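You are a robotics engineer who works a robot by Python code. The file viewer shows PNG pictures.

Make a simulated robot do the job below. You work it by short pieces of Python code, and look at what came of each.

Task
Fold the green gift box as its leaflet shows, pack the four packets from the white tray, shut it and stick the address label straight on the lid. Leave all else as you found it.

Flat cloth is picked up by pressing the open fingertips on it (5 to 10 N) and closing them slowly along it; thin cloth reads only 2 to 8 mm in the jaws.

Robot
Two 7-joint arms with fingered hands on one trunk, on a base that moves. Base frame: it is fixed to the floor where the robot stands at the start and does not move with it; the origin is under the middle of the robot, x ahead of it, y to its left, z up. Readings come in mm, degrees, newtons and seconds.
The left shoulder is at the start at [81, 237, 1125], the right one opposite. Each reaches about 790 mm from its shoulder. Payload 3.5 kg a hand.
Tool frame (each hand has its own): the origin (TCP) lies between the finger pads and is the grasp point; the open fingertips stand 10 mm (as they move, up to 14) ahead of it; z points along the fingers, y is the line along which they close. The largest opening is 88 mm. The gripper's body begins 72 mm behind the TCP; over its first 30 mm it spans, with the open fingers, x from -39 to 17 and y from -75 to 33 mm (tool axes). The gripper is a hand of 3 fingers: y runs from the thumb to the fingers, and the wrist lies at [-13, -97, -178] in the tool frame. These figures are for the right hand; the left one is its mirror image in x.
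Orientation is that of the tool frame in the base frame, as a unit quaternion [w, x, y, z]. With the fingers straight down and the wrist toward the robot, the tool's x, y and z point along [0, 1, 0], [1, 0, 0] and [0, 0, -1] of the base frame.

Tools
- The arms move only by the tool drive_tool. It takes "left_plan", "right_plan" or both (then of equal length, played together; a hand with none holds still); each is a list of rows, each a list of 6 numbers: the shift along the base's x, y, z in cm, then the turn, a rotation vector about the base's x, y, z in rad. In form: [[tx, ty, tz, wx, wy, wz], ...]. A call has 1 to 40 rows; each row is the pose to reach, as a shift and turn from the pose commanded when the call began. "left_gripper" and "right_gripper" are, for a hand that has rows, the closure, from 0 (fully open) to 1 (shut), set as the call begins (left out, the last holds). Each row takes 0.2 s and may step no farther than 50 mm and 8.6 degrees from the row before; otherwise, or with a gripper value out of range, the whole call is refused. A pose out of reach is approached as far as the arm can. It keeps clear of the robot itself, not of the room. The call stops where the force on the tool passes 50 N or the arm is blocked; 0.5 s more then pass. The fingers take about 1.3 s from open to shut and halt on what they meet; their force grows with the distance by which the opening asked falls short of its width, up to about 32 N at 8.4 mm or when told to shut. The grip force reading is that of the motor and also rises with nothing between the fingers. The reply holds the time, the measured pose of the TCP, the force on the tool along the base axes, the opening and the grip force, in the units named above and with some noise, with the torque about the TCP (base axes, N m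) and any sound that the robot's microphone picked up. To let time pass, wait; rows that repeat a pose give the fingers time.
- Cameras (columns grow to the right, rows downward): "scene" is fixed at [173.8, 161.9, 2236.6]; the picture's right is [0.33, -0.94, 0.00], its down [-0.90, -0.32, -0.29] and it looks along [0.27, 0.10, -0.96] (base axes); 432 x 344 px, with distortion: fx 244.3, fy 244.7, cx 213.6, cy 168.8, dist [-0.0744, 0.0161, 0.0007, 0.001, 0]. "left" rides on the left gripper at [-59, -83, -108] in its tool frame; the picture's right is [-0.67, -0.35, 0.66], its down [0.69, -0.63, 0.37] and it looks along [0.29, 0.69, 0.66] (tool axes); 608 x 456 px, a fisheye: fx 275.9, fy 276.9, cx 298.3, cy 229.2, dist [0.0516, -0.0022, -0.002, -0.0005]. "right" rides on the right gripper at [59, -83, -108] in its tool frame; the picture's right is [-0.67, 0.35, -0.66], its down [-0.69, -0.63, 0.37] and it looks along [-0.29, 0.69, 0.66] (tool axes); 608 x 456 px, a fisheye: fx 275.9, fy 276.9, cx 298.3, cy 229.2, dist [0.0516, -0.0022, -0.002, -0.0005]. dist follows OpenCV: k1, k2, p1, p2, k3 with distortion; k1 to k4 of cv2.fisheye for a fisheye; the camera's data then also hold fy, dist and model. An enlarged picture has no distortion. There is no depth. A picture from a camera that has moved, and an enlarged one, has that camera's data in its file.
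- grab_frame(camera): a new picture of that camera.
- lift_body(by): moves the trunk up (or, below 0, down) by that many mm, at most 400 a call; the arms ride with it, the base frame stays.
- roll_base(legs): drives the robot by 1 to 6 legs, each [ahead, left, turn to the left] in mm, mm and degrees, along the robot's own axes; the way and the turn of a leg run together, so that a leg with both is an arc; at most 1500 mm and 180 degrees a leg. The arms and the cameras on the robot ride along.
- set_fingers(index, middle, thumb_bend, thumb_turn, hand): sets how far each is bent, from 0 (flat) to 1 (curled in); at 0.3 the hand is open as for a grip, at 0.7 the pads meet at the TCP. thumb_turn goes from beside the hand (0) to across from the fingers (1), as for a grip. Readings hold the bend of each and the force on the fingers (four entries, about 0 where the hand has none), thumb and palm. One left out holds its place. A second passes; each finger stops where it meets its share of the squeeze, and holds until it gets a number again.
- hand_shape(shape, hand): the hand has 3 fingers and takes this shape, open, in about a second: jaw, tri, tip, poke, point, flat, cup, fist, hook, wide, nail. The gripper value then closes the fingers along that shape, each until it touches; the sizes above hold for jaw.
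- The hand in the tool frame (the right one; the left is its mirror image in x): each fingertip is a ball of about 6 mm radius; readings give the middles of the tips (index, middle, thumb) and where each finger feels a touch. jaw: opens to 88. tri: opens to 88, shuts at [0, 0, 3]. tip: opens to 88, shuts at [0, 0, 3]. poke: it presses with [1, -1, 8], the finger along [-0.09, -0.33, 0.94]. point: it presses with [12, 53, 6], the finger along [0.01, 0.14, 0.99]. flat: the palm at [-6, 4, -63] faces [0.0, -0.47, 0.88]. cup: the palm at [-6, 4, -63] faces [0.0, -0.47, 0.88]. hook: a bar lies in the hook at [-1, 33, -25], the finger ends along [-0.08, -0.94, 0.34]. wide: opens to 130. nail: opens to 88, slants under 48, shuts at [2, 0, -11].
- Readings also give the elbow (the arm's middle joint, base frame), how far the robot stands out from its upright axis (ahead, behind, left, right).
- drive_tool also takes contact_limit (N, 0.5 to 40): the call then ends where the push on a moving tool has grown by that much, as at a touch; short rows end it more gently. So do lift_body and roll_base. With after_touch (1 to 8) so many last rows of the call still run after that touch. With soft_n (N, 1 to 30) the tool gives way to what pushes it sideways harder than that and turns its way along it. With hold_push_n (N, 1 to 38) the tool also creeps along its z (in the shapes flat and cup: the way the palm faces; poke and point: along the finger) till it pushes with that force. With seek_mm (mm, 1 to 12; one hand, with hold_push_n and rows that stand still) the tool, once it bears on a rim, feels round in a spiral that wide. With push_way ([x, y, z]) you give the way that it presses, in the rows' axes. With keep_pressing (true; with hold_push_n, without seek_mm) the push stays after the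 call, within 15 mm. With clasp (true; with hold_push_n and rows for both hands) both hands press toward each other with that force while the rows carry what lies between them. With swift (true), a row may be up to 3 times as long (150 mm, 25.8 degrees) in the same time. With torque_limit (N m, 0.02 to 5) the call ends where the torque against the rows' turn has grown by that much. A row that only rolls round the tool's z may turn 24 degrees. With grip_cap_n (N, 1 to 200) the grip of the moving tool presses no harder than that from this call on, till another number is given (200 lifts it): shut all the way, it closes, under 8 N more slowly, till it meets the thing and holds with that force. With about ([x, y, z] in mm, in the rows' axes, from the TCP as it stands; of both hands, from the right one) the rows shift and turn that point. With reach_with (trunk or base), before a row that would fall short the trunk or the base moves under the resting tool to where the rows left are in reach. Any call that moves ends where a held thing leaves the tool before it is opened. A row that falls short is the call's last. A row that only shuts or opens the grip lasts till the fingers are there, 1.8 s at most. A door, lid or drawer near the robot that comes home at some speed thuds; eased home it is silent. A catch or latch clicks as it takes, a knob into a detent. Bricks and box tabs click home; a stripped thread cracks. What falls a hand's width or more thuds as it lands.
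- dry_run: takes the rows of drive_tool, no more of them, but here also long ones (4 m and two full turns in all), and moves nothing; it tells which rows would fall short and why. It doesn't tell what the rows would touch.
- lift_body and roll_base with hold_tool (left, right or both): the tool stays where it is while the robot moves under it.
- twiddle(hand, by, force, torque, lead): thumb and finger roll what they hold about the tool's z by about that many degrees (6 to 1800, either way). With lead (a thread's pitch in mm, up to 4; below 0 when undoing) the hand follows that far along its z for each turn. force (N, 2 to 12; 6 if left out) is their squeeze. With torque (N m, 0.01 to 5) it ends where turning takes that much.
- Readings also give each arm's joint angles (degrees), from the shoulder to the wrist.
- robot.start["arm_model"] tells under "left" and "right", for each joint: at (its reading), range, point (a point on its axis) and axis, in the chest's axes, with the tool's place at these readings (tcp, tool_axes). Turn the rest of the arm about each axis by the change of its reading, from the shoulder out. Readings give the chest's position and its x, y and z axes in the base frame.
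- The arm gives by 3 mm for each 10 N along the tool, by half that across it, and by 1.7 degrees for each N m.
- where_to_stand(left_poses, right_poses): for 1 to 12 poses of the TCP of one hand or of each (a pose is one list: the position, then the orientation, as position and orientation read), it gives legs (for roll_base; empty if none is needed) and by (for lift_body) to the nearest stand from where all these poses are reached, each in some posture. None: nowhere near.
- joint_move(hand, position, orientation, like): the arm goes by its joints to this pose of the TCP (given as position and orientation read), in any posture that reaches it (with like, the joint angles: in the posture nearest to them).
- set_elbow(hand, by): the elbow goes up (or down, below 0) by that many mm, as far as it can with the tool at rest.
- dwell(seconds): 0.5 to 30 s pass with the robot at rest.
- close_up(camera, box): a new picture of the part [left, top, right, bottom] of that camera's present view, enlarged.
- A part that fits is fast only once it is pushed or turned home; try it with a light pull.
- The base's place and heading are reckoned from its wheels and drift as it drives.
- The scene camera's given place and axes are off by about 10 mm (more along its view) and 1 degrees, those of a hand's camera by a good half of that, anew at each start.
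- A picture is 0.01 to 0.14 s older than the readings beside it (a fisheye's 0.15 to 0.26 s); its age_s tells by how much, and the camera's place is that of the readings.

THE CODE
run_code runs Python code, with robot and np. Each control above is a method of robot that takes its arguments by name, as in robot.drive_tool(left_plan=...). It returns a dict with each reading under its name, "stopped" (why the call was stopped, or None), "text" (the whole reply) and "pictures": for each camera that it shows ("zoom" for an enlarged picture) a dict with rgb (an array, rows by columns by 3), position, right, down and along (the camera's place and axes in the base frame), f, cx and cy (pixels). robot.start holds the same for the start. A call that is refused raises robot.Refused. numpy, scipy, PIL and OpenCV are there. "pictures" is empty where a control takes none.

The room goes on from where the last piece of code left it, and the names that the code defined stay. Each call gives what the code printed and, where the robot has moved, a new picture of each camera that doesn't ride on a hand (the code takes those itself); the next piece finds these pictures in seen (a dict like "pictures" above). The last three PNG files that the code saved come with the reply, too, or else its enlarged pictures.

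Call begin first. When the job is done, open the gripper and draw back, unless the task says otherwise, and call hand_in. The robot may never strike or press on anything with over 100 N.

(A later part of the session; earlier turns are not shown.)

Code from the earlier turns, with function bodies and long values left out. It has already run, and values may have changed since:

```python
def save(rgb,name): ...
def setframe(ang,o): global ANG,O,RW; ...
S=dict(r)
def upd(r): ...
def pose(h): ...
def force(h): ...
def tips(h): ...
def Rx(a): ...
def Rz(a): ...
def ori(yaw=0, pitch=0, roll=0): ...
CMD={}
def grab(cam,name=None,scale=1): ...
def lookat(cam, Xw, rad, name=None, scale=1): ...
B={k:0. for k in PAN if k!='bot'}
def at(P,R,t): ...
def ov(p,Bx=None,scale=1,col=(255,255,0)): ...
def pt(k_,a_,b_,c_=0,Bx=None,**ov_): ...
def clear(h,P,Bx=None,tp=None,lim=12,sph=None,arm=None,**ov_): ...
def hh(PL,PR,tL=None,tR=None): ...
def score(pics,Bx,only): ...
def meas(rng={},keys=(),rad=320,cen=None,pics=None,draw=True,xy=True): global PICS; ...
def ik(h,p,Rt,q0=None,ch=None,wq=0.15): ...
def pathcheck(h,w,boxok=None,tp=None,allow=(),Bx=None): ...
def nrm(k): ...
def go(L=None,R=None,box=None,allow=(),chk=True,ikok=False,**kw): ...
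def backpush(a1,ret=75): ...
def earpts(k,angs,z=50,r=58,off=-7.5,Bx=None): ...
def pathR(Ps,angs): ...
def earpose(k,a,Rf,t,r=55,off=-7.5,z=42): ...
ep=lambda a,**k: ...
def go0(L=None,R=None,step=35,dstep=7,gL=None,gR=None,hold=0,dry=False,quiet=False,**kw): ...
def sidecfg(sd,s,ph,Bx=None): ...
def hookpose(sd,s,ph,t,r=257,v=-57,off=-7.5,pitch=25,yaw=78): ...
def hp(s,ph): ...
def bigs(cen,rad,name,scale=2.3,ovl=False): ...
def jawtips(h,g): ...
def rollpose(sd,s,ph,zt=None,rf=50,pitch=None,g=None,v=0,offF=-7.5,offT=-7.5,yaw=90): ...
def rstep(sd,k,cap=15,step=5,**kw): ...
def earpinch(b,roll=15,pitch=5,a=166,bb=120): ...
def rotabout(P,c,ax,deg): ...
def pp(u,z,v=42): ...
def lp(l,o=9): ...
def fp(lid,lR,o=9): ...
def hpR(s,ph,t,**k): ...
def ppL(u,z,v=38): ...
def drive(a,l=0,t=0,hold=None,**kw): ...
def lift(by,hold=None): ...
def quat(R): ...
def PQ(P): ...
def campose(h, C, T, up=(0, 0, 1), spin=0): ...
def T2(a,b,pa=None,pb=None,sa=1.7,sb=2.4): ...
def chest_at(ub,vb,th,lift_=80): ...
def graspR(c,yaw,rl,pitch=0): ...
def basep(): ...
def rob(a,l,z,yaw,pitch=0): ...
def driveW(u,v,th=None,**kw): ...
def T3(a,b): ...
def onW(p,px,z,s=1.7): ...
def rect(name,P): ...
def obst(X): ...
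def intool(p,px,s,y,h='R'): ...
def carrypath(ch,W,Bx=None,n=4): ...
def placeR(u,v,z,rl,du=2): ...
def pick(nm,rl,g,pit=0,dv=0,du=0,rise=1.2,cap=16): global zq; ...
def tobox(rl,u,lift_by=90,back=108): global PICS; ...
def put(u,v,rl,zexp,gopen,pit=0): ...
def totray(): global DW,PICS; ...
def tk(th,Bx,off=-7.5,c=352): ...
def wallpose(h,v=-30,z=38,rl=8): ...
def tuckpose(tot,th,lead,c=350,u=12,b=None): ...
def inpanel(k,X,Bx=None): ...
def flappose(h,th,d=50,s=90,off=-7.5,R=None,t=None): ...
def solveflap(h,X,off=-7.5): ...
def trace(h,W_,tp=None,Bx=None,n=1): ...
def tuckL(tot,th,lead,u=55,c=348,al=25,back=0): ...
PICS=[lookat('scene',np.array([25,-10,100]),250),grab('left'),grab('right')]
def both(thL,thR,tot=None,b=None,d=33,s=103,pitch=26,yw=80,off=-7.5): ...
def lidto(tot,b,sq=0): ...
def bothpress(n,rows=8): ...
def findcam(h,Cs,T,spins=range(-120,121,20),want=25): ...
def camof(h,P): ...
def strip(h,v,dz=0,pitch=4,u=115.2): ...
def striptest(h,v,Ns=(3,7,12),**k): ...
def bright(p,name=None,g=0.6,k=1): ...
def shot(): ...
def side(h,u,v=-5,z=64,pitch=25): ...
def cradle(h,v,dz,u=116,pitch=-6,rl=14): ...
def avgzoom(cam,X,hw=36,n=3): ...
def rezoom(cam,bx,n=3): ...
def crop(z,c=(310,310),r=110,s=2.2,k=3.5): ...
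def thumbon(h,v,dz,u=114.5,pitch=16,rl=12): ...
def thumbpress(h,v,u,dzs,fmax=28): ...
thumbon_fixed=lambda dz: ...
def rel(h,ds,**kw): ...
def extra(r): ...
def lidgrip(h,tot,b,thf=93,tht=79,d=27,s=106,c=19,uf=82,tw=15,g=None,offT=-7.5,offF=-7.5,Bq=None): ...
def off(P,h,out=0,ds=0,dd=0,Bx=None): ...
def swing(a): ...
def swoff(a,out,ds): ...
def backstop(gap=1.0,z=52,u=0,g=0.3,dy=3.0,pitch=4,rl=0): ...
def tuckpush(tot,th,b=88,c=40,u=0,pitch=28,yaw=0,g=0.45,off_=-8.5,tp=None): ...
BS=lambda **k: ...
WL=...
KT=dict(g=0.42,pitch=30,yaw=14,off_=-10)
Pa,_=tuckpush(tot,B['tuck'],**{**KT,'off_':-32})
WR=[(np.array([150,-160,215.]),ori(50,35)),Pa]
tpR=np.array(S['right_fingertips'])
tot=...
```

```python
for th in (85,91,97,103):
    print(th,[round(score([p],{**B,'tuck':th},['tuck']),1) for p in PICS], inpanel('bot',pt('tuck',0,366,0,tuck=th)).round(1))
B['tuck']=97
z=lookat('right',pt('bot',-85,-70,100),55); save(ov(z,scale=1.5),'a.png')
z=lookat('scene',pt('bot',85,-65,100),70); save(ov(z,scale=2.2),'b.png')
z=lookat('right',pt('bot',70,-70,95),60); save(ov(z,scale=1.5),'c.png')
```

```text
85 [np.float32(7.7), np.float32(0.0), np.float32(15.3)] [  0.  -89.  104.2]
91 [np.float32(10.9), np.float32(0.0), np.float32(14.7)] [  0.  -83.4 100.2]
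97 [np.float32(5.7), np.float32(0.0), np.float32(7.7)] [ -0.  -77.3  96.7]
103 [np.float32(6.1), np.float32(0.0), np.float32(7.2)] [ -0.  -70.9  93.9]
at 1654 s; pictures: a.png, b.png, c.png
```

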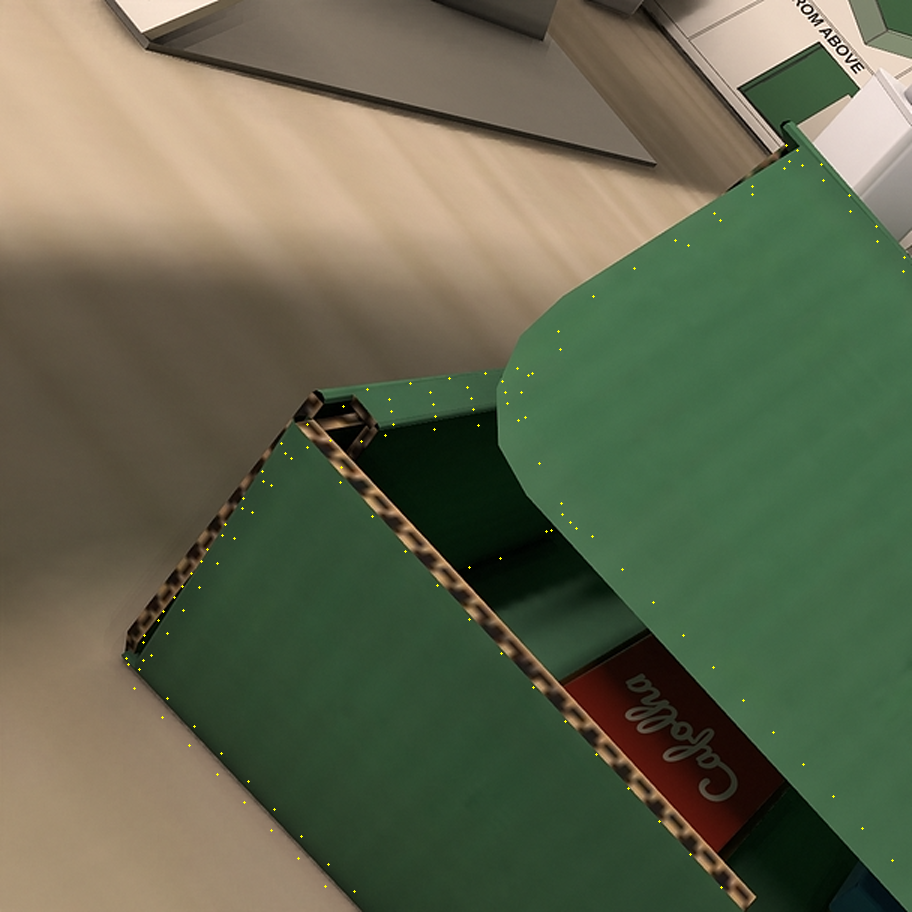

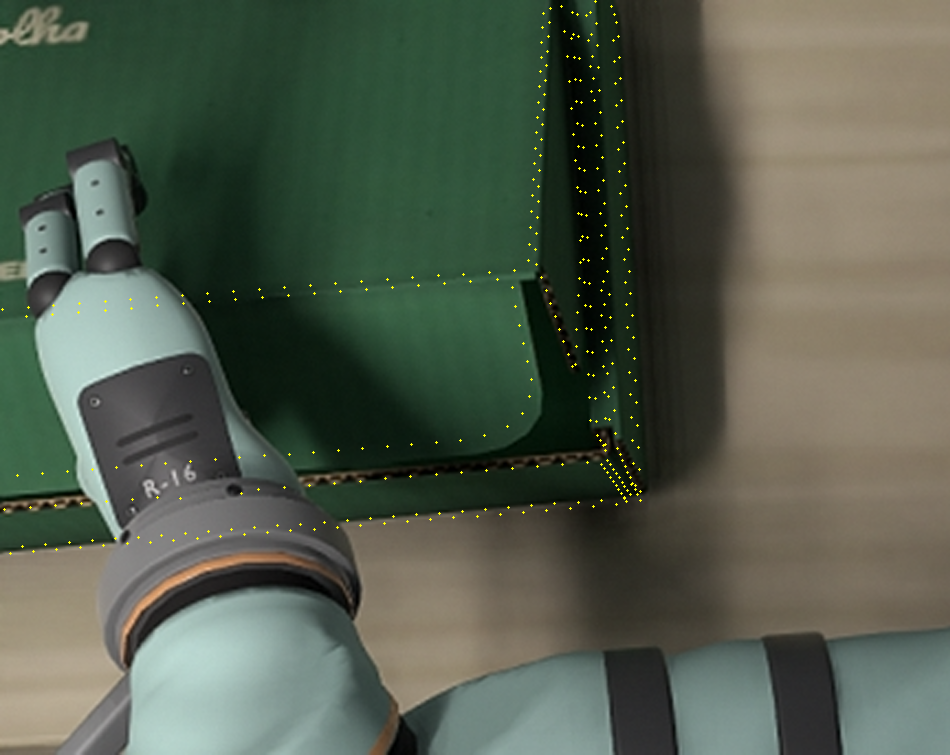

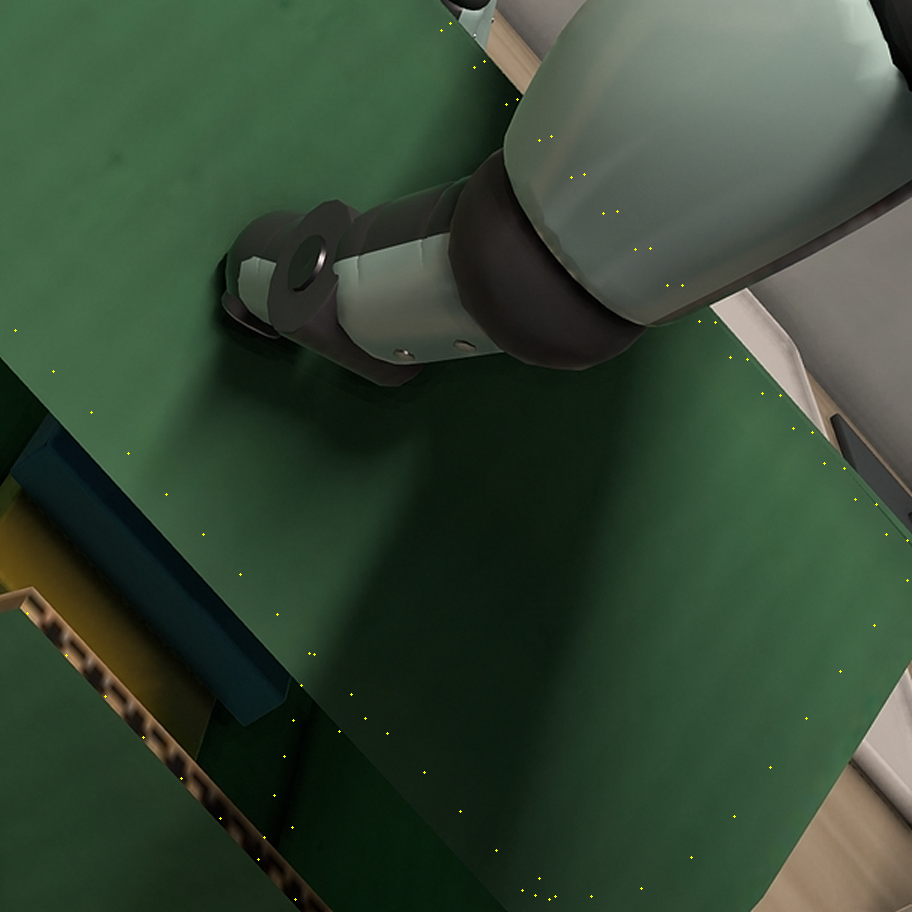

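```python
B.update(b=88.3,y=-53.5)
for tot,th,o in ((147,106,-9),(149,112,-8.5)):
    P,Bx=tuckpush(tot,th,tp=tpR,**{**KT,'off_':o}); r=go(R=P,step=3,hold=2,box=['tuck','lid'],quiet=True); B.update(Bx)
    print(tot,th,force('R'),S['right_finger forces'],force('L'),S['left_finger forces'])
B['tuck']=103
meas({'y':(-58,-44,1),'lid':(54,68,1)},['b','f'],rad=200,draw=False)
for th in (94,97,100,103,106,109): print(th,[round(float(score([p],{**B,'tuck':th},['tuck'])),1) for p in PICS], inpanel('bot',pt('tuck',0,368,0,tuck=th)).round(1))
z=lookat('right',pt('bot',-85,-70,90),55); save(ov(z,scale=1.5),'a.png')
z=lookat('scene',pt('bot',85,-65,100),70); save(ov(z,scale=2.2),'b.png')
save(ov(PICS[2],scale=1.7),'c.png')
print([inpanel('lid',t).round(1) for t in tips('R')])
```

```text
147 106 [ 0.58 -3.28  2.6 ] [0.0, 0.1, 0.0, 0.1, 3.6, 0.0] [-0.23  0.75  0.1 ] [0.2, 0.0, 0.1, 0.0, 1.1, 0.0]
149 112 [ 0.91 -4.06  2.2 ] [0.0, 0.1, 0.0, 0.0, 4.1, 0.0] [-0.71  1.92  0.4 ] [0.5, 0.0, 0.0, 0.1, 1.4, 0.0]
 scan y -52.0 176.0 med 140.6
 scan lid 62.0 86.8 med 54.1
{'x': -1.0, 'y': -51.7, 'yaw': 2.2, 'lid': 60.2, 'b': 89.1, 'f': 86.4} n 811 med 0.94
94 [9.3, 0.0, 13.4] [  0.  -82.   88.4]
97 [6.4, 0.0, 14.7] [  0.  -78.8  86.9]
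100 [8.4, 0.0, 15.5] [  0.  -75.5  85.5]
103 [9.9, 0.0, 13.3] [ -0.  -72.1  84.3]
106 [9.8, 0.0, 7.6] [ -0.  -68.6  83.3]
109 [5.9, 0.0, 7.2] [ -0.  -65.2  82.5]
[array([-17.8, 265.5, -14.1]), array([ -5.4, 263.1, -14.8]), array([ -0.8, 295.2,  39.9])]
at 1657 s; pictures: scene, a.png, b.png, c.png
```

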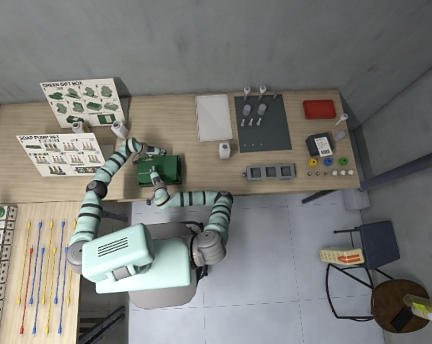

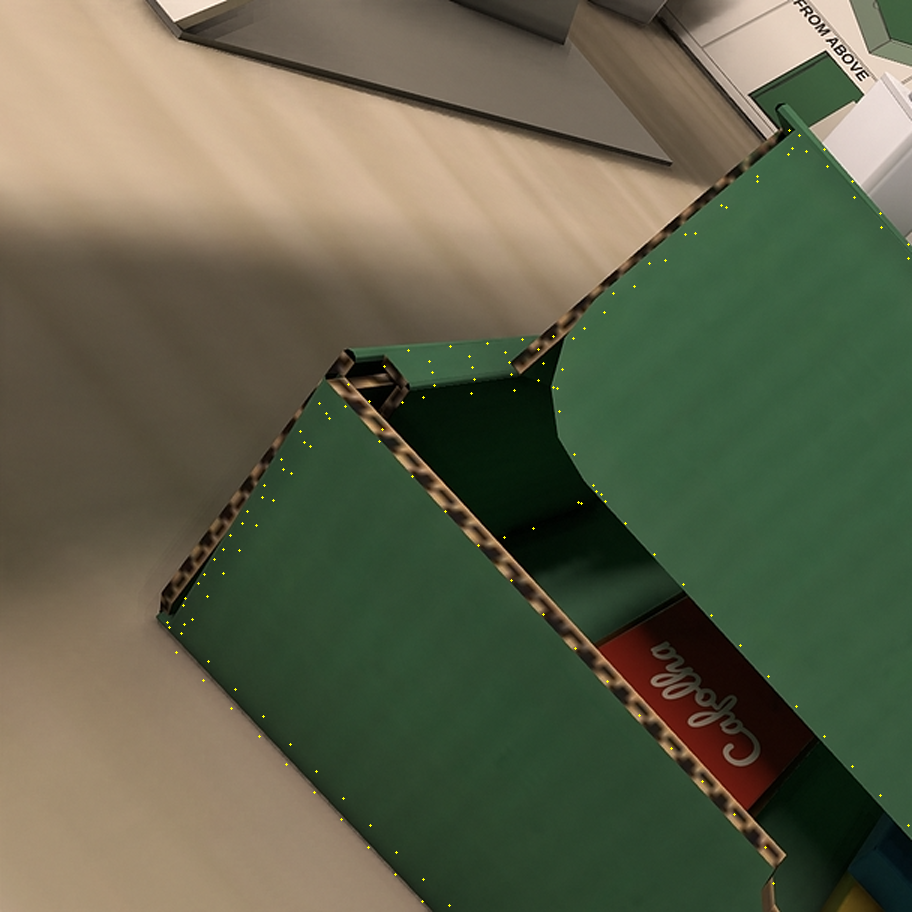

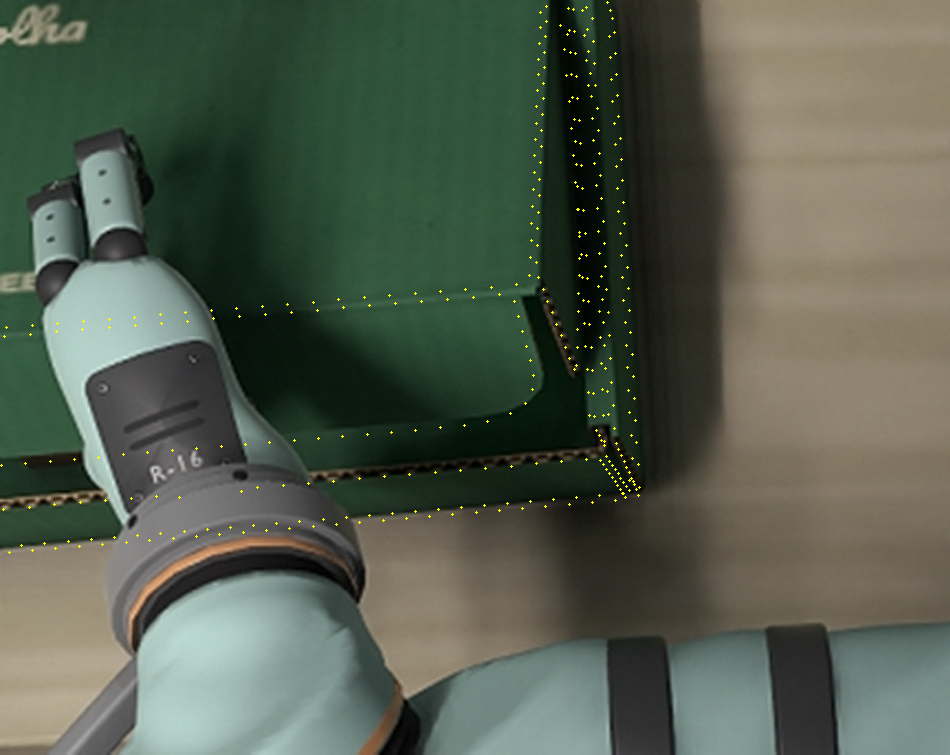

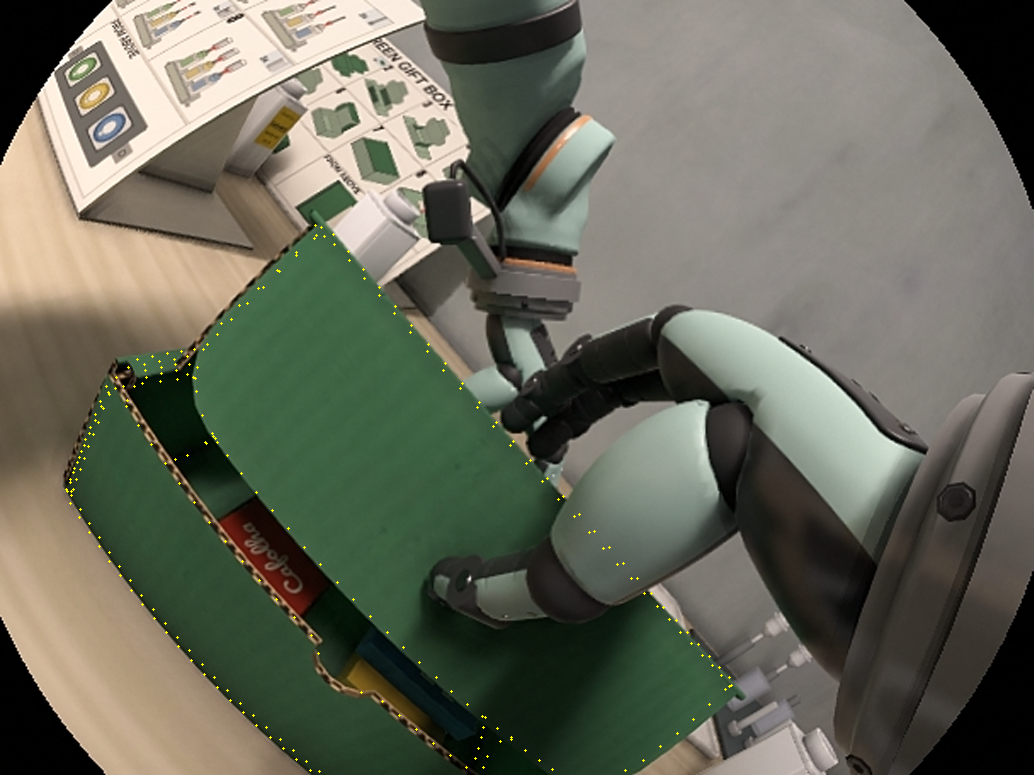

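```python
C0=CMD.get('R',pose('R')); hinge=pt('lid',0,149.5,0); axu=Rz(B['yaw'])@[1,0,0]; X0=C0[0]+C0[1]@tpR[2]; l0=B['lid']
def thumbarc(a,dr=0):
    X=rotabout((X0,np.eye(3)),hinge,axu,a)[0]; e=X-hinge; e-=axu*(e@axu); e/=np.linalg.norm(e); return at(X+e*dr,C0[1],tpR[2])
for a,dr in ((3,0),(6,0.5),(9,1.5)):
    r=go(R=thumbarc(a,dr),step=3,hold=2,box=True,quiet=True); B['lid']=l0+a
    print(a,force('R'),S['right_finger forces'],force('L'),inpanel('bot',tips('R')[2]).round(1))
    if force('R')[2]>8: break
meas({'lid':(60,76,1)},['b','f','tuck'],rad=200)
```

```text
3 [-0.15 -3.73  2.2 ] [0.1, 0.1, 0.0, 0.0, 3.2, 0.0] [-0.77  2.05  0.1 ] [ -0.9 -70.5 107.5]
6 [ 0.41 -3.42  2.2 ] [0.0, 0.0, 0.0, 0.0, 3.2, 0.1] [-0.93  2.45 -0.6 ] [ -1.8 -73.8  99.1]
9 [-0.29 -2.26  1.  ] [0.0, 0.0, 0.1, 0.0, 2.4, 0.1] [0.62 1.48 0.  ] [ -1.3 -74.7  92.5]
 scan lid 69.0 79.8 med 53.3
{'x': -0.4, 'y': -51.5, 'yaw': 2.2, 'lid': 67.8, 'b': 89.2, 'f': 89.4, 'tuck': 99.8} n 784 med 0.77
at 1662 s; pictures: scene, a.png, b.png, c.png
```

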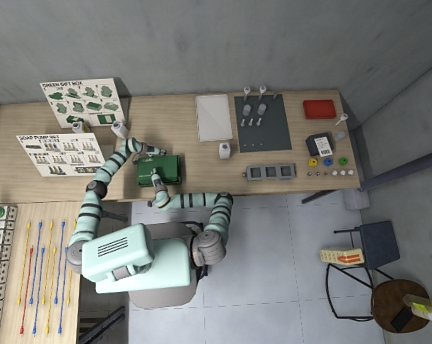

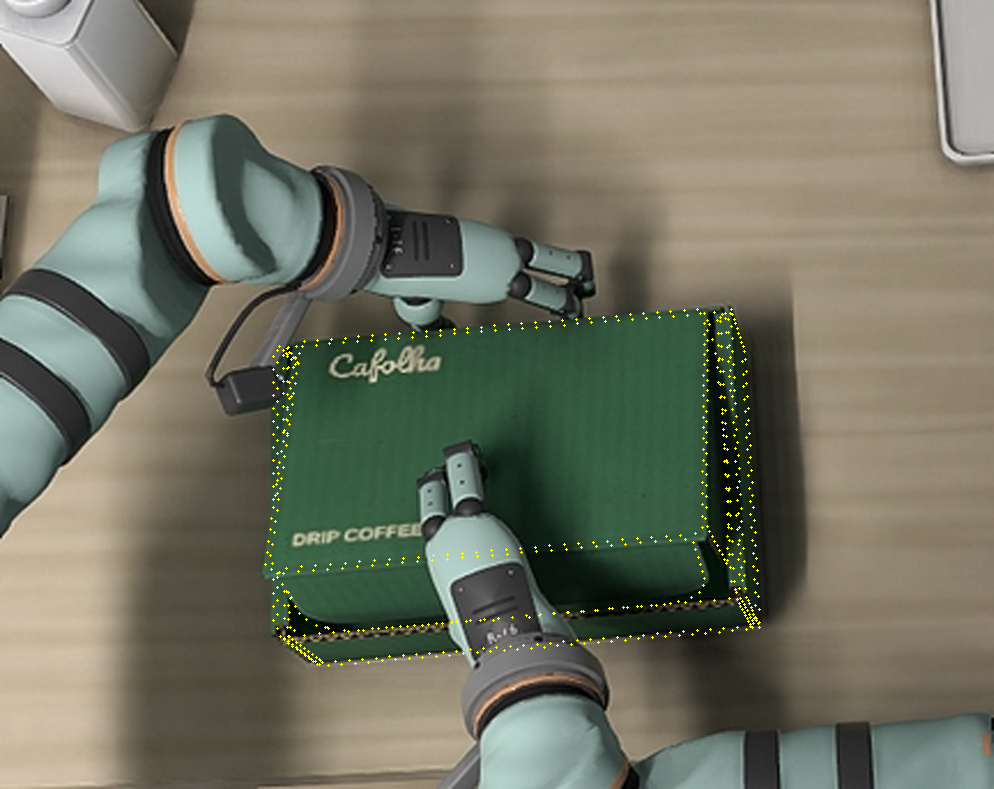

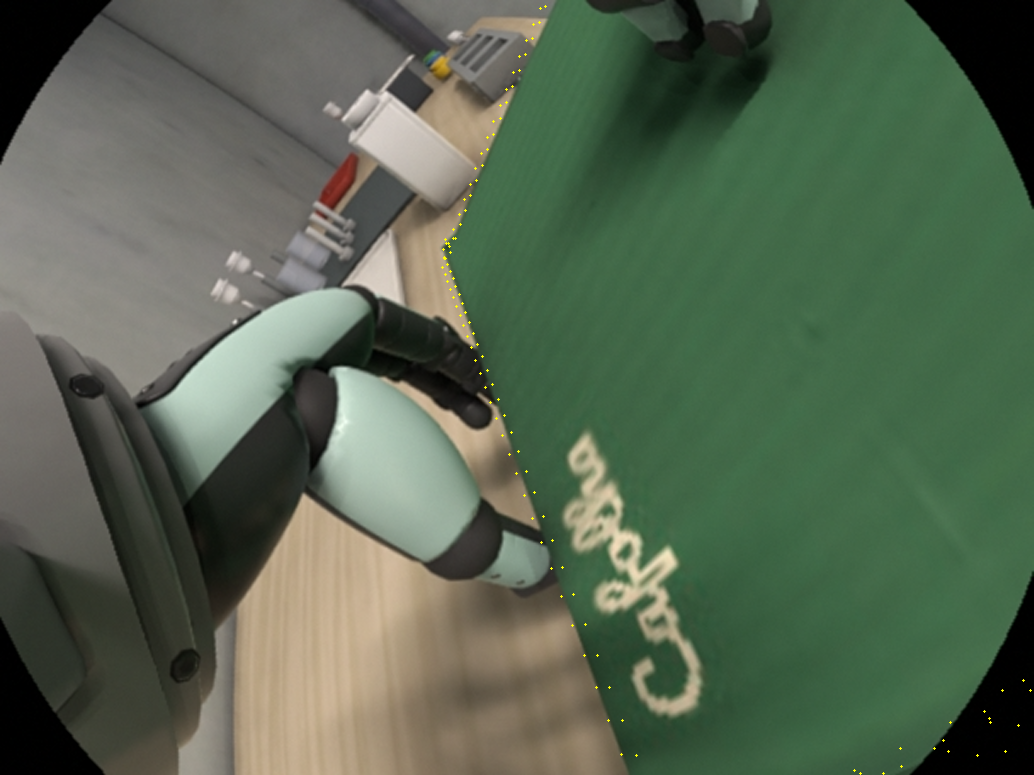

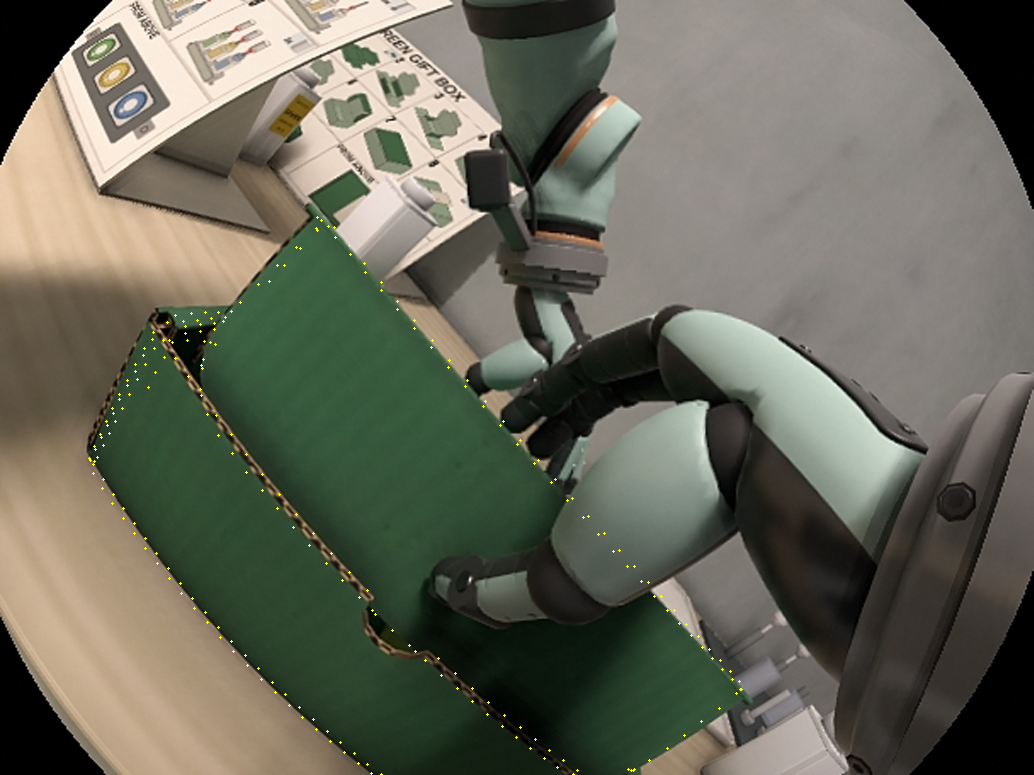

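```python
tF=tpR[:2].mean(0); C0=CMD.get('R',pose('R')); xf=inpanel('lid',C0[0]+C0[1]@tF); print(xf)
def lidpress(tot,pitch,off_=-7.5,s=None,u=None,yaw=14):
    Bx={**B,'lid':tot-B['b']}
    return at(pt('lid',xf[0] if u is None else u,xf[1] if s is None else 149.5+s,off_,Bx=Bx),ori(B['yaw']+yaw,pitch),tF),Bx
for tot,pitch in ((158.5,25),(161,17),(165,8),(169,0),(173,-6),(177,-10)):
    P,Bx=lidpress(tot,pitch); r=go(R=P,step=4,dstep=4,hold=2,box=True,quiet=True); B.update(Bx); B['tuck']=np.interp(tot,[157,180],[100,90])
    print(tot,force('R'),S['right_finger forces'],force('L'),inpanel('bot',tips('R')[0]).round(1),hh(pose('L'),pose('R'))[0])
    if force('R')[2]>10: break
meas({'lid':(78,94,1)},['b','f'],rad=200)
```

```text
[-12.15 256.64  -6.55]
158.5 [-0.77 -1.85  1.6 ] [0.0, 0.0, 0.1, 0.1, 2.0, 0.1] [-0.2  1.6  0.2] [-19.  -22.7 120.5] 67
161 [0.74 0.99 3.  ] [2.0, 1.4, 0.0, 0.0, 0.0, 0.1] [-0.47  0.95  0.4 ] [-19.6 -21.5 117.6] 64
  > stopped in row 4 (left hand): the held thing left the tool; the commanded pose is now the measured one
165 [-0.15  1.47  2.3 ] [0.9, 1.6, 0.0, 0.0, 0.0, 0.0] [-0.16  0.39  0.1 ] [-19.  -25.4 107.6] 64
169 [0.52 0.98 2.8 ] [0.0, 2.3, 0.0, 0.0, 0.0, 0.0] [-0.78  0.98 -0.6 ] [-19.9 -29.7  99.7] 65
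173 [0.25 1.63 1.6 ] [0.2, 1.6, 0.0, 0.1, 0.1, 0.0] [0.6 0.4 0.6] [-21.4 -30.   93.5] 62
177 [0.25 0.87 1.9 ] [1.6, 0.5, 0.0, 0.0, 0.0, 0.0] [ 0.37  1.15 -0.2 ] [-19.2 -30.5  84.6] 64
 scan lid 88.0 69.4 med 57.0
{'x': -0.5, 'y': -51.4, 'yaw': 1.9, 'lid': 86.7, 'b': 90.1, 'f': 88.5} n 846 med 0.93
at 1670 s; pictures: scene, a.png, b.png, c.png
```

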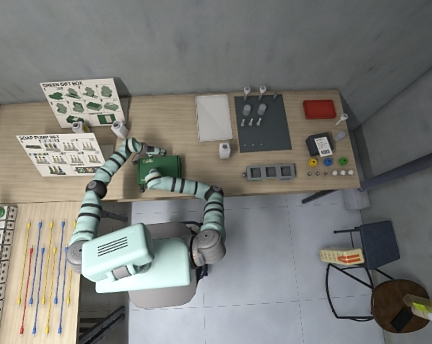

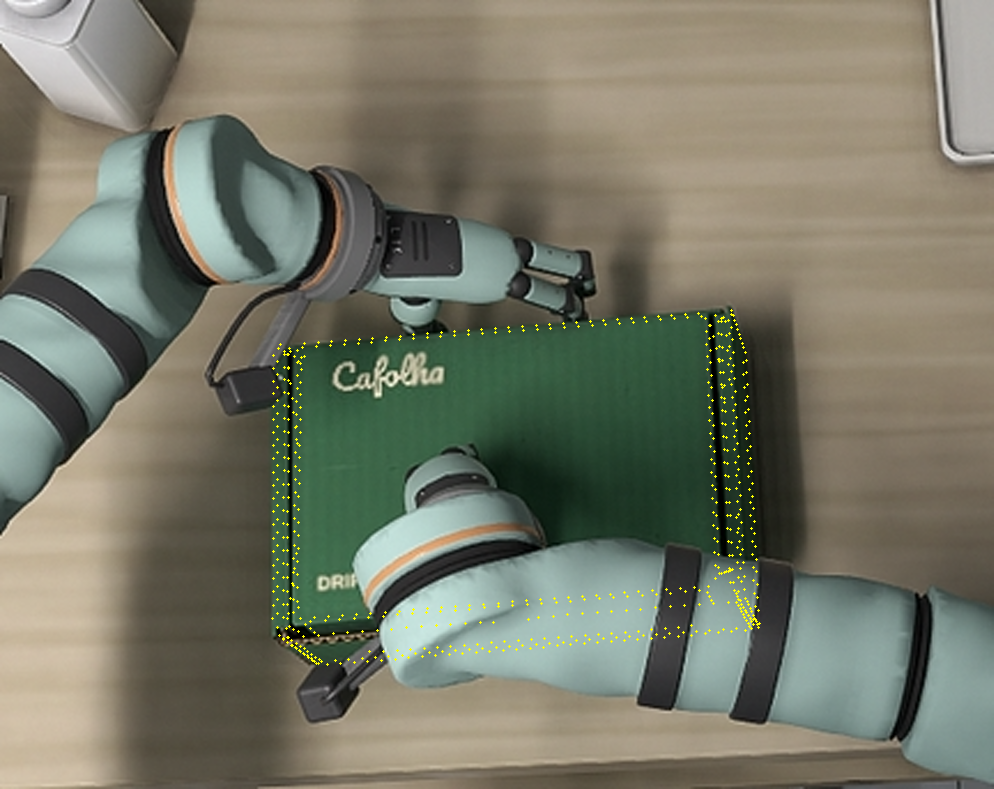

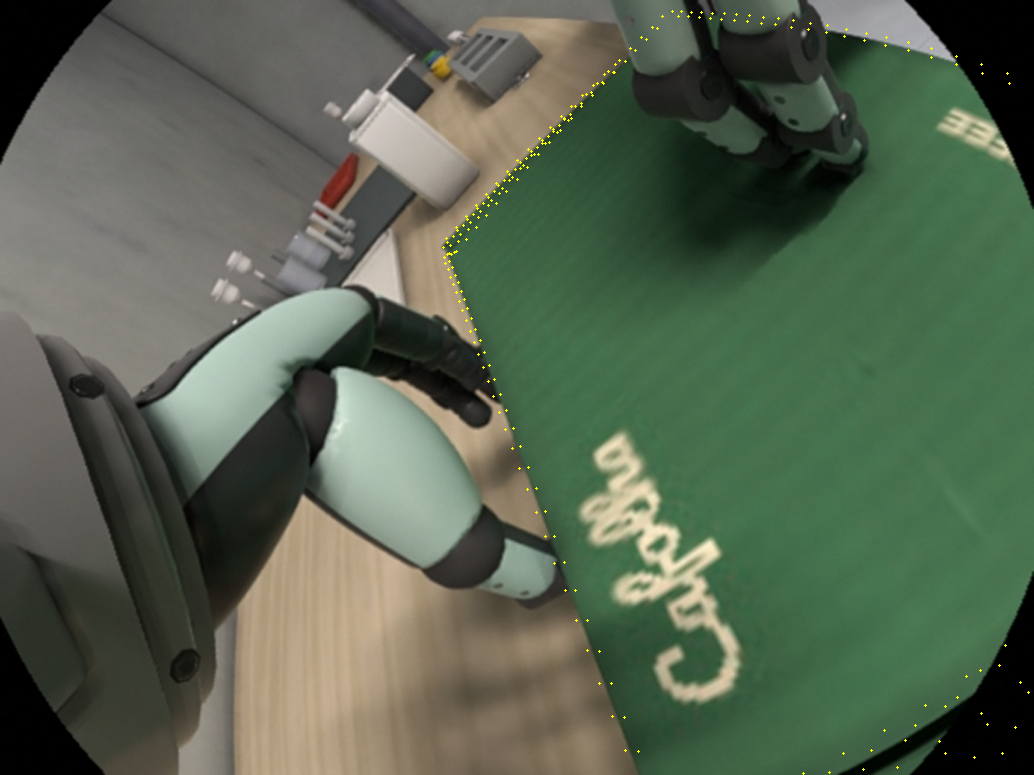

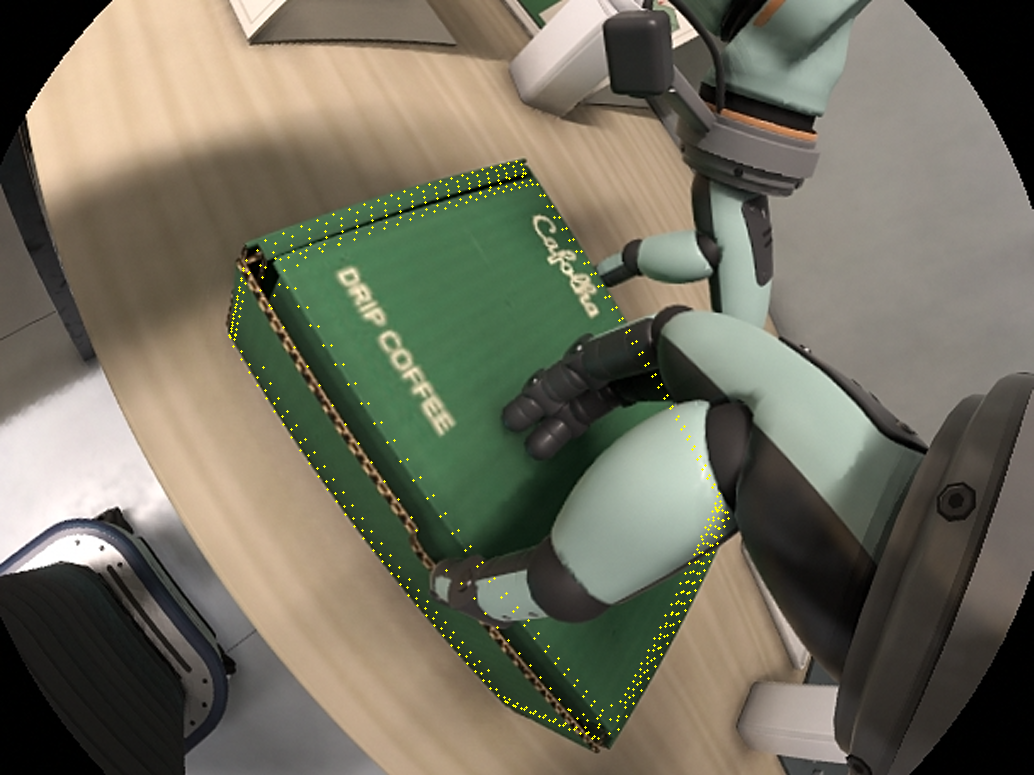

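```python
B['b']=89; B['lid']=88
for tot in (178.5,180,181,182,183):
    P,Bx=lidpress(tot,-10); r=go(R=P,step=2,hold=3,box=True,quiet=True); F=RW.T@np.array(S['right_mean force'])
    print(tot,F.round(1),S['right_finger forces'],inpanel('bot',tips('R')[0]).round(1))
    if F[2]>6: break
B['lid']=91
r=upd(robot.drive_tool(right_plan=[[0]*6]*10,hold_push_n=9,push_way=[0,0,-1])); CMD.pop('R',None); extra(r); print(force('R'),inpanel('bot',tips('R')[0]).round(1))
upd(robot.dwell(seconds=8))
pa=grab('right'); save(pa['rgb'],'a.png')
rel('R',[[0,0,z] for z in (2,4,6,9,12,16,22,30,40,50,50)])
p=pose('L'); go(L=[(p[0]+[0,14,0],p[1]),(p[0]+[-10,18,70],p[1]),(np.array([-190,-30,150.]),ori(-86,25))],step=15,hold=2,box=['b','lid','lL'],quiet=True)
p=pose('R'); go(R=(np.array([190,-70,140.]),ori(80,28)),step=20,hold=3,quiet=True)
meas({'lid':(80,96,1)},['b','f'],rad=200)
```

```text
178.5 [0.5 0.1 2.2] [1.1, 0.6, 0.1, 0.0, 0.0, 0.0] [-21.6 -32.   84.1]
180 [ 0.7 -0.5  1.6] [0.3, 0.0, 0.1, 0.0, 0.1, 0.1] [-20.1 -32.   79.8]
181 [-0.8 -0.3  2.6] [2.1, 0.5, 0.1, 0.0, 0.1, 0.0] [-19.4 -32.6  78.2]
182 [-0.3  0.5  7.1] [7.2, 0.0, 0.0, 0.0, 0.1, 0.0] [-19.2 -32.   76.9]
[-0.87  0.25  9.  ] [-20.3 -32.2  77.1]
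 scan lid 89.0 93.9 med 79.2
{'x': -0.3, 'y': -53.0, 'yaw': 1.6, 'lid': 88.4, 'b': 90.3, 'f': 90.3} n 1429 med 0.85
at 1696 s; pictures: scene, a.png, b.png, c.png
```

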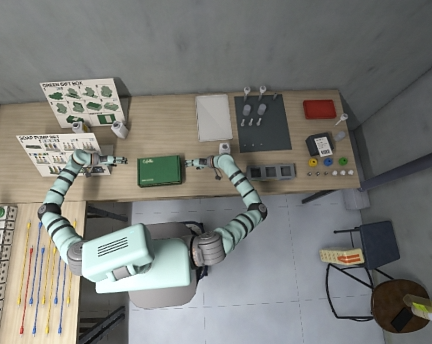

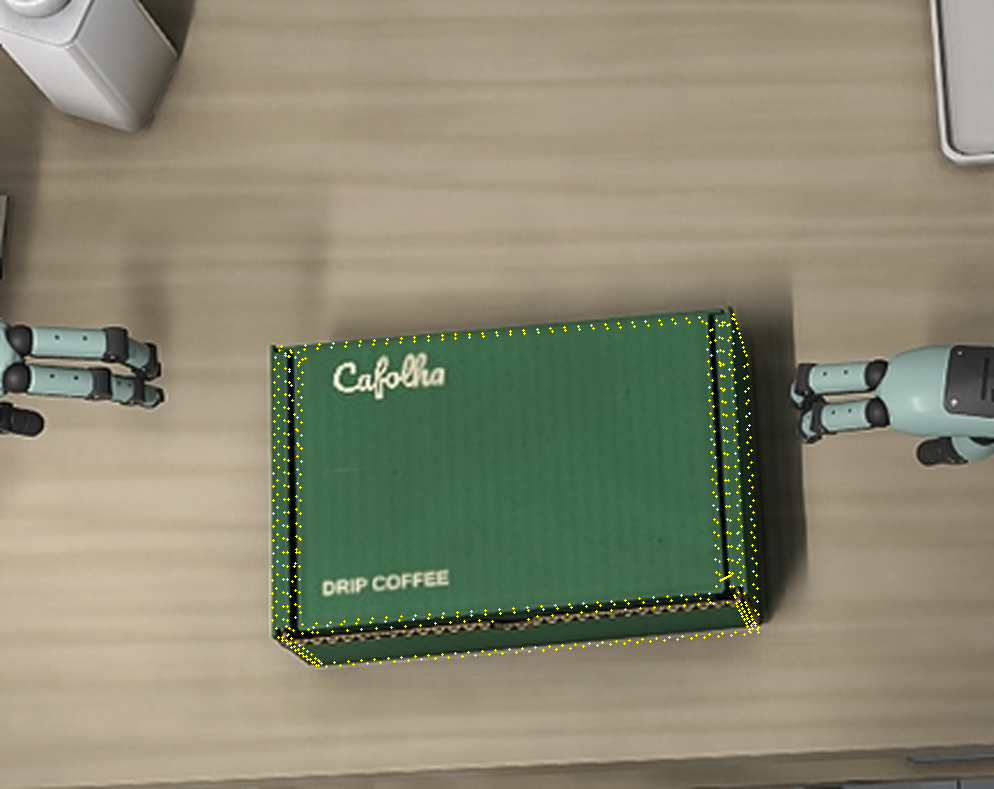

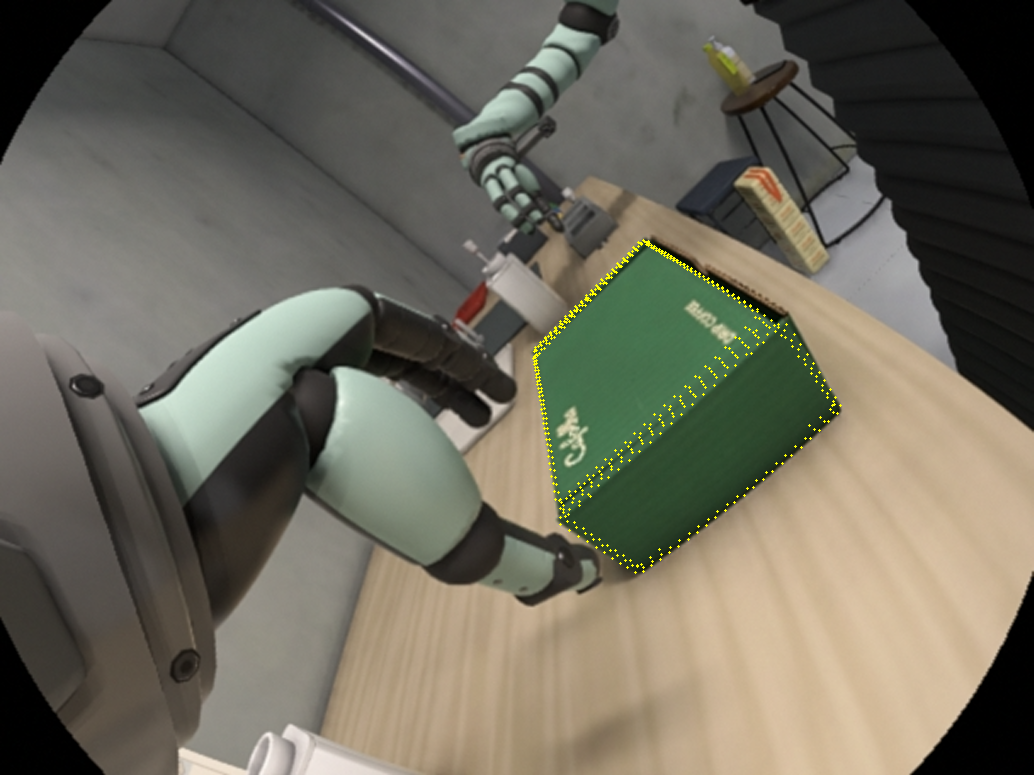

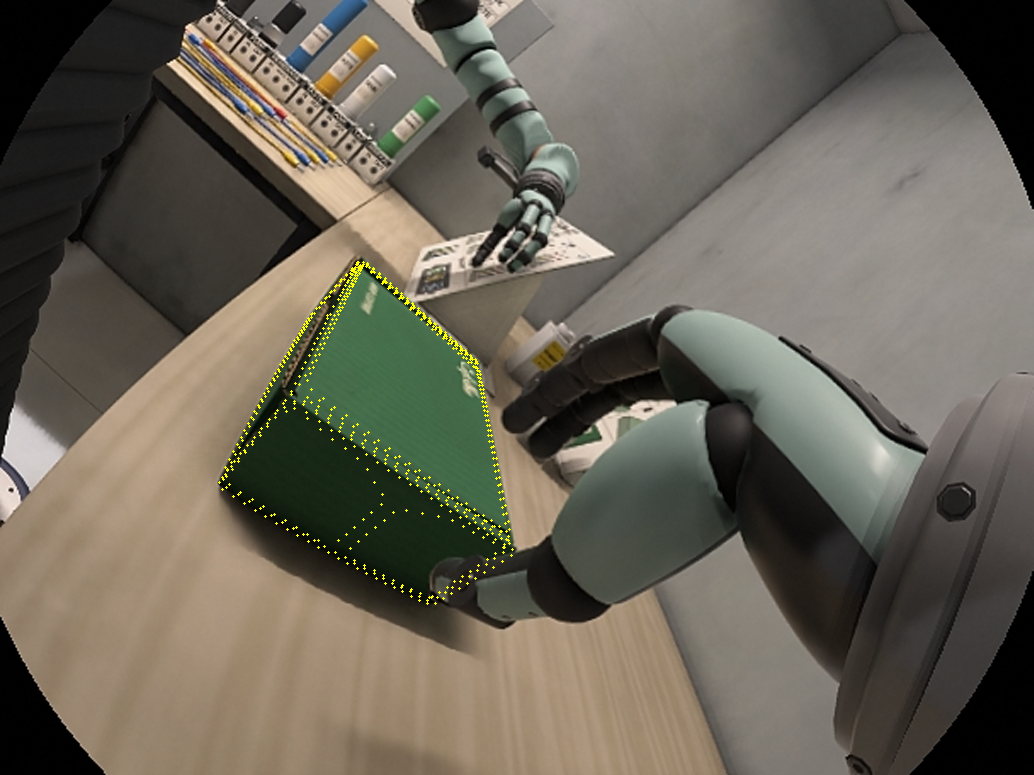

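```python
za,bxa=avgzoom('right',pt('bot',105,-65,70),hw=45,n=1); zb,bxb=avgzoom('left',pt('bot',-105,-65,70),hw=45,n=1)
upd(robot.dwell(seconds=15))
zc=rezoom('right',bxa,1); zd=rezoom('left',bxb,1)
save(np.vstack([np.hstack([bright(za,k=1.3),bright(zc,k=1.3)]),np.hstack([bright(zb,k=1.2),bright(zd,k=1.2)])]),'a.png')
bigs(pt('bot',0,0,60),150,'b.png')
```

```text
at 1711 s; pictures: scene, a.png, b.png
```

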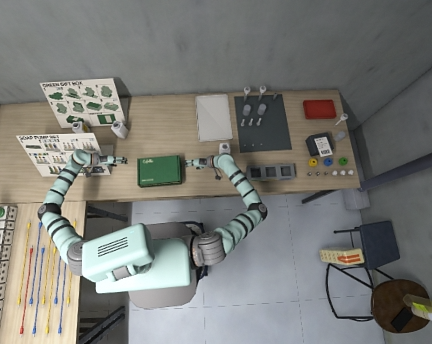

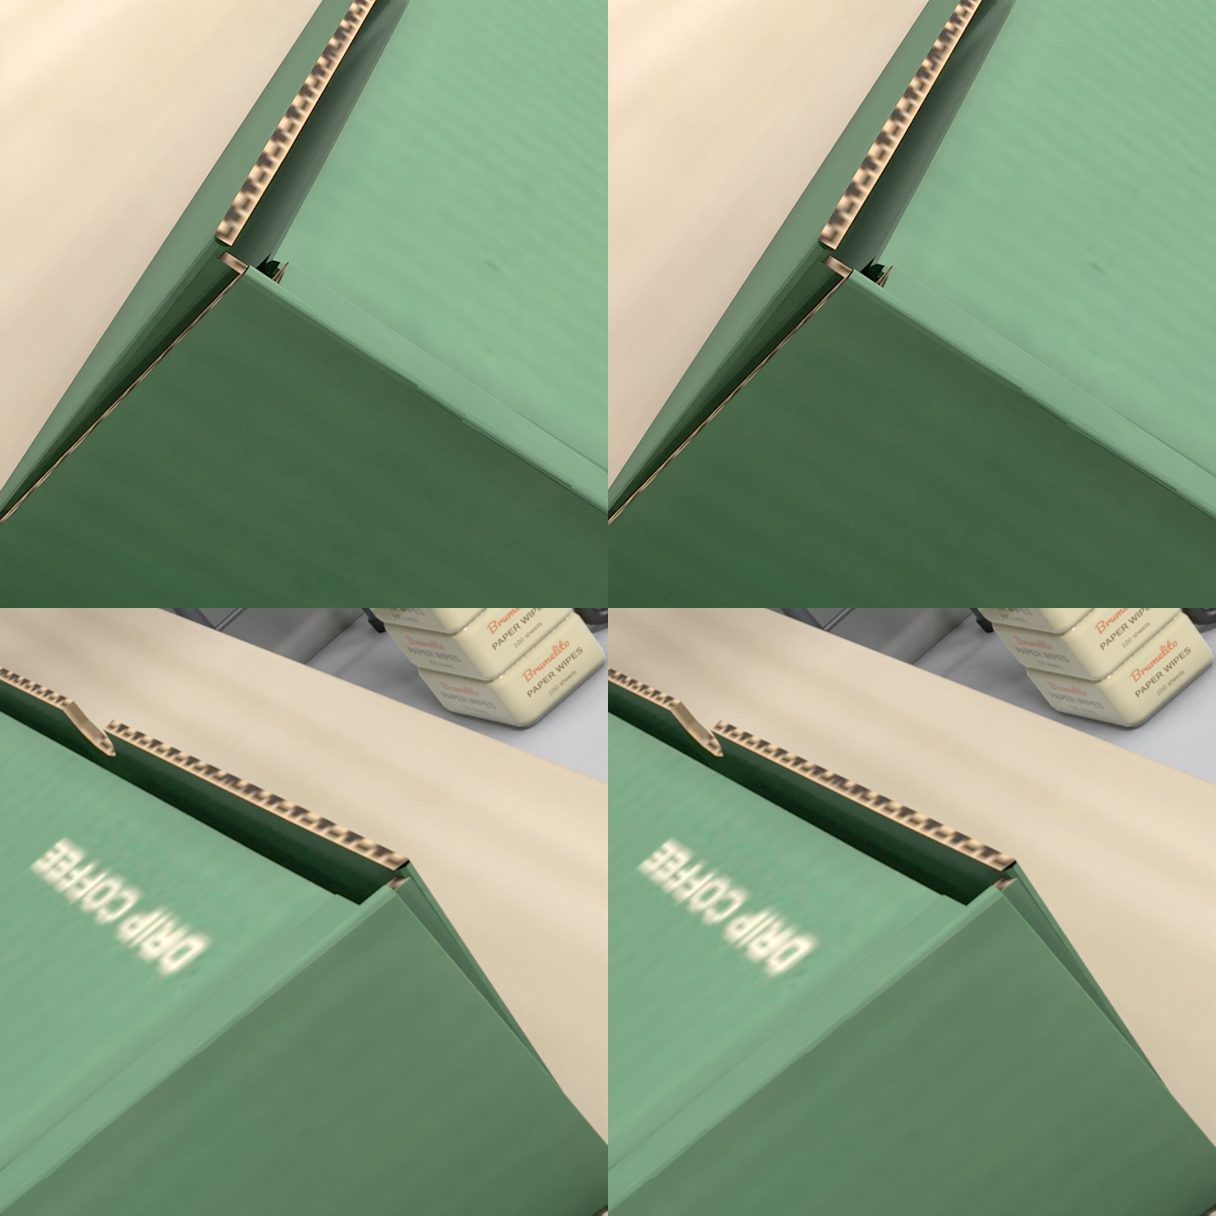

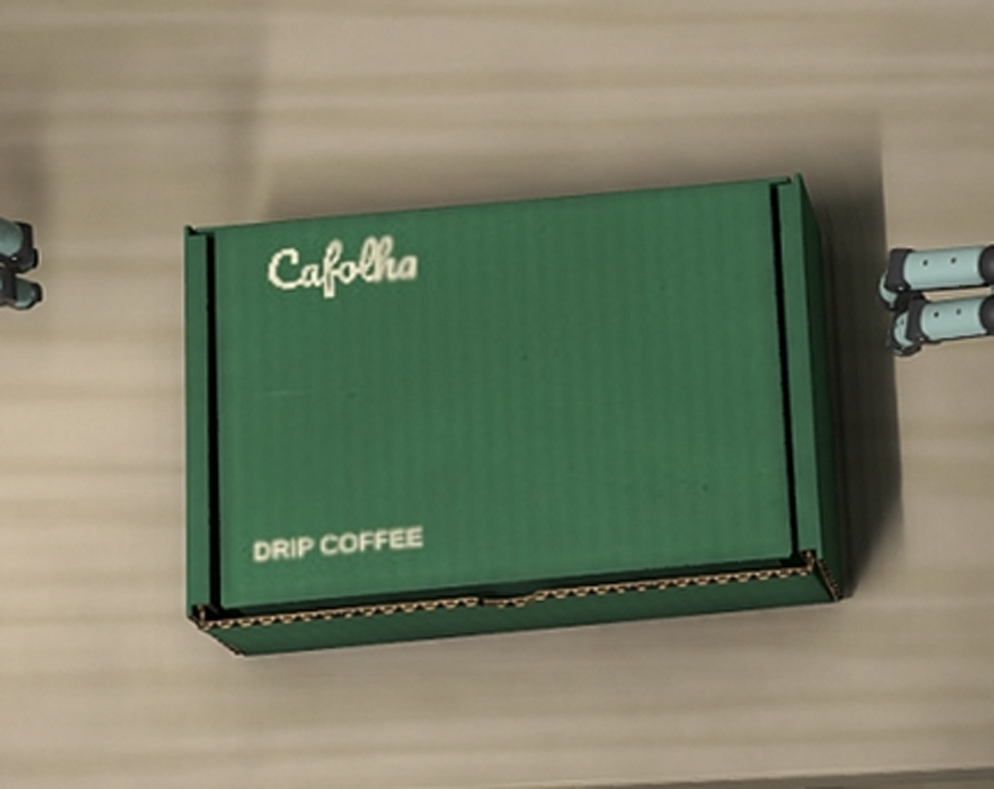

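```python
B.update(b=89,lid=90.5,f=87,tuck=87,y=-52)
WL=[(np.array([-120,35,170.]),BS()[1]),(BS(gap=14)[0]+[0,0,70],BS()[1]),BS(gap=14)]
tpR=np.array(S['right_fingertips']); tF=tpR[:2].mean(0)
def frontpush(gap,z=58,u=0):
    tp=np.array(S['right_fingertips']); return at(pt('bot',u,-78-6.8-gap,z),ori(B['yaw']+90+3.5,4),(tp[1]+tp[2])/2)
WR=[(np.array([120,-165,150.]),frontpush(0)[1]),(frontpush(18)[0]+[0,0,60],frontpush(0)[1]),frontpush(18)]
print([inpanel('bot',frontpush(0)[0]+frontpush(0)[1]@t).round(1) for t in tpR],pathcheck('R',WR),hh(BS(),frontpush(0)))
```

```text
[array([-30.5, -95.9,  59.1]), array([-31.8, -82.4,  59.7]), array([ 31.8, -87.2,  56.3])] ({}, np.float64(0.0007931985914208445), {'f:midT': 12, 'f:mid': 12}) (100, np.str_('cam'), np.str_('mid'))
at 1711 s; pictures: none, as the robot has not moved
```

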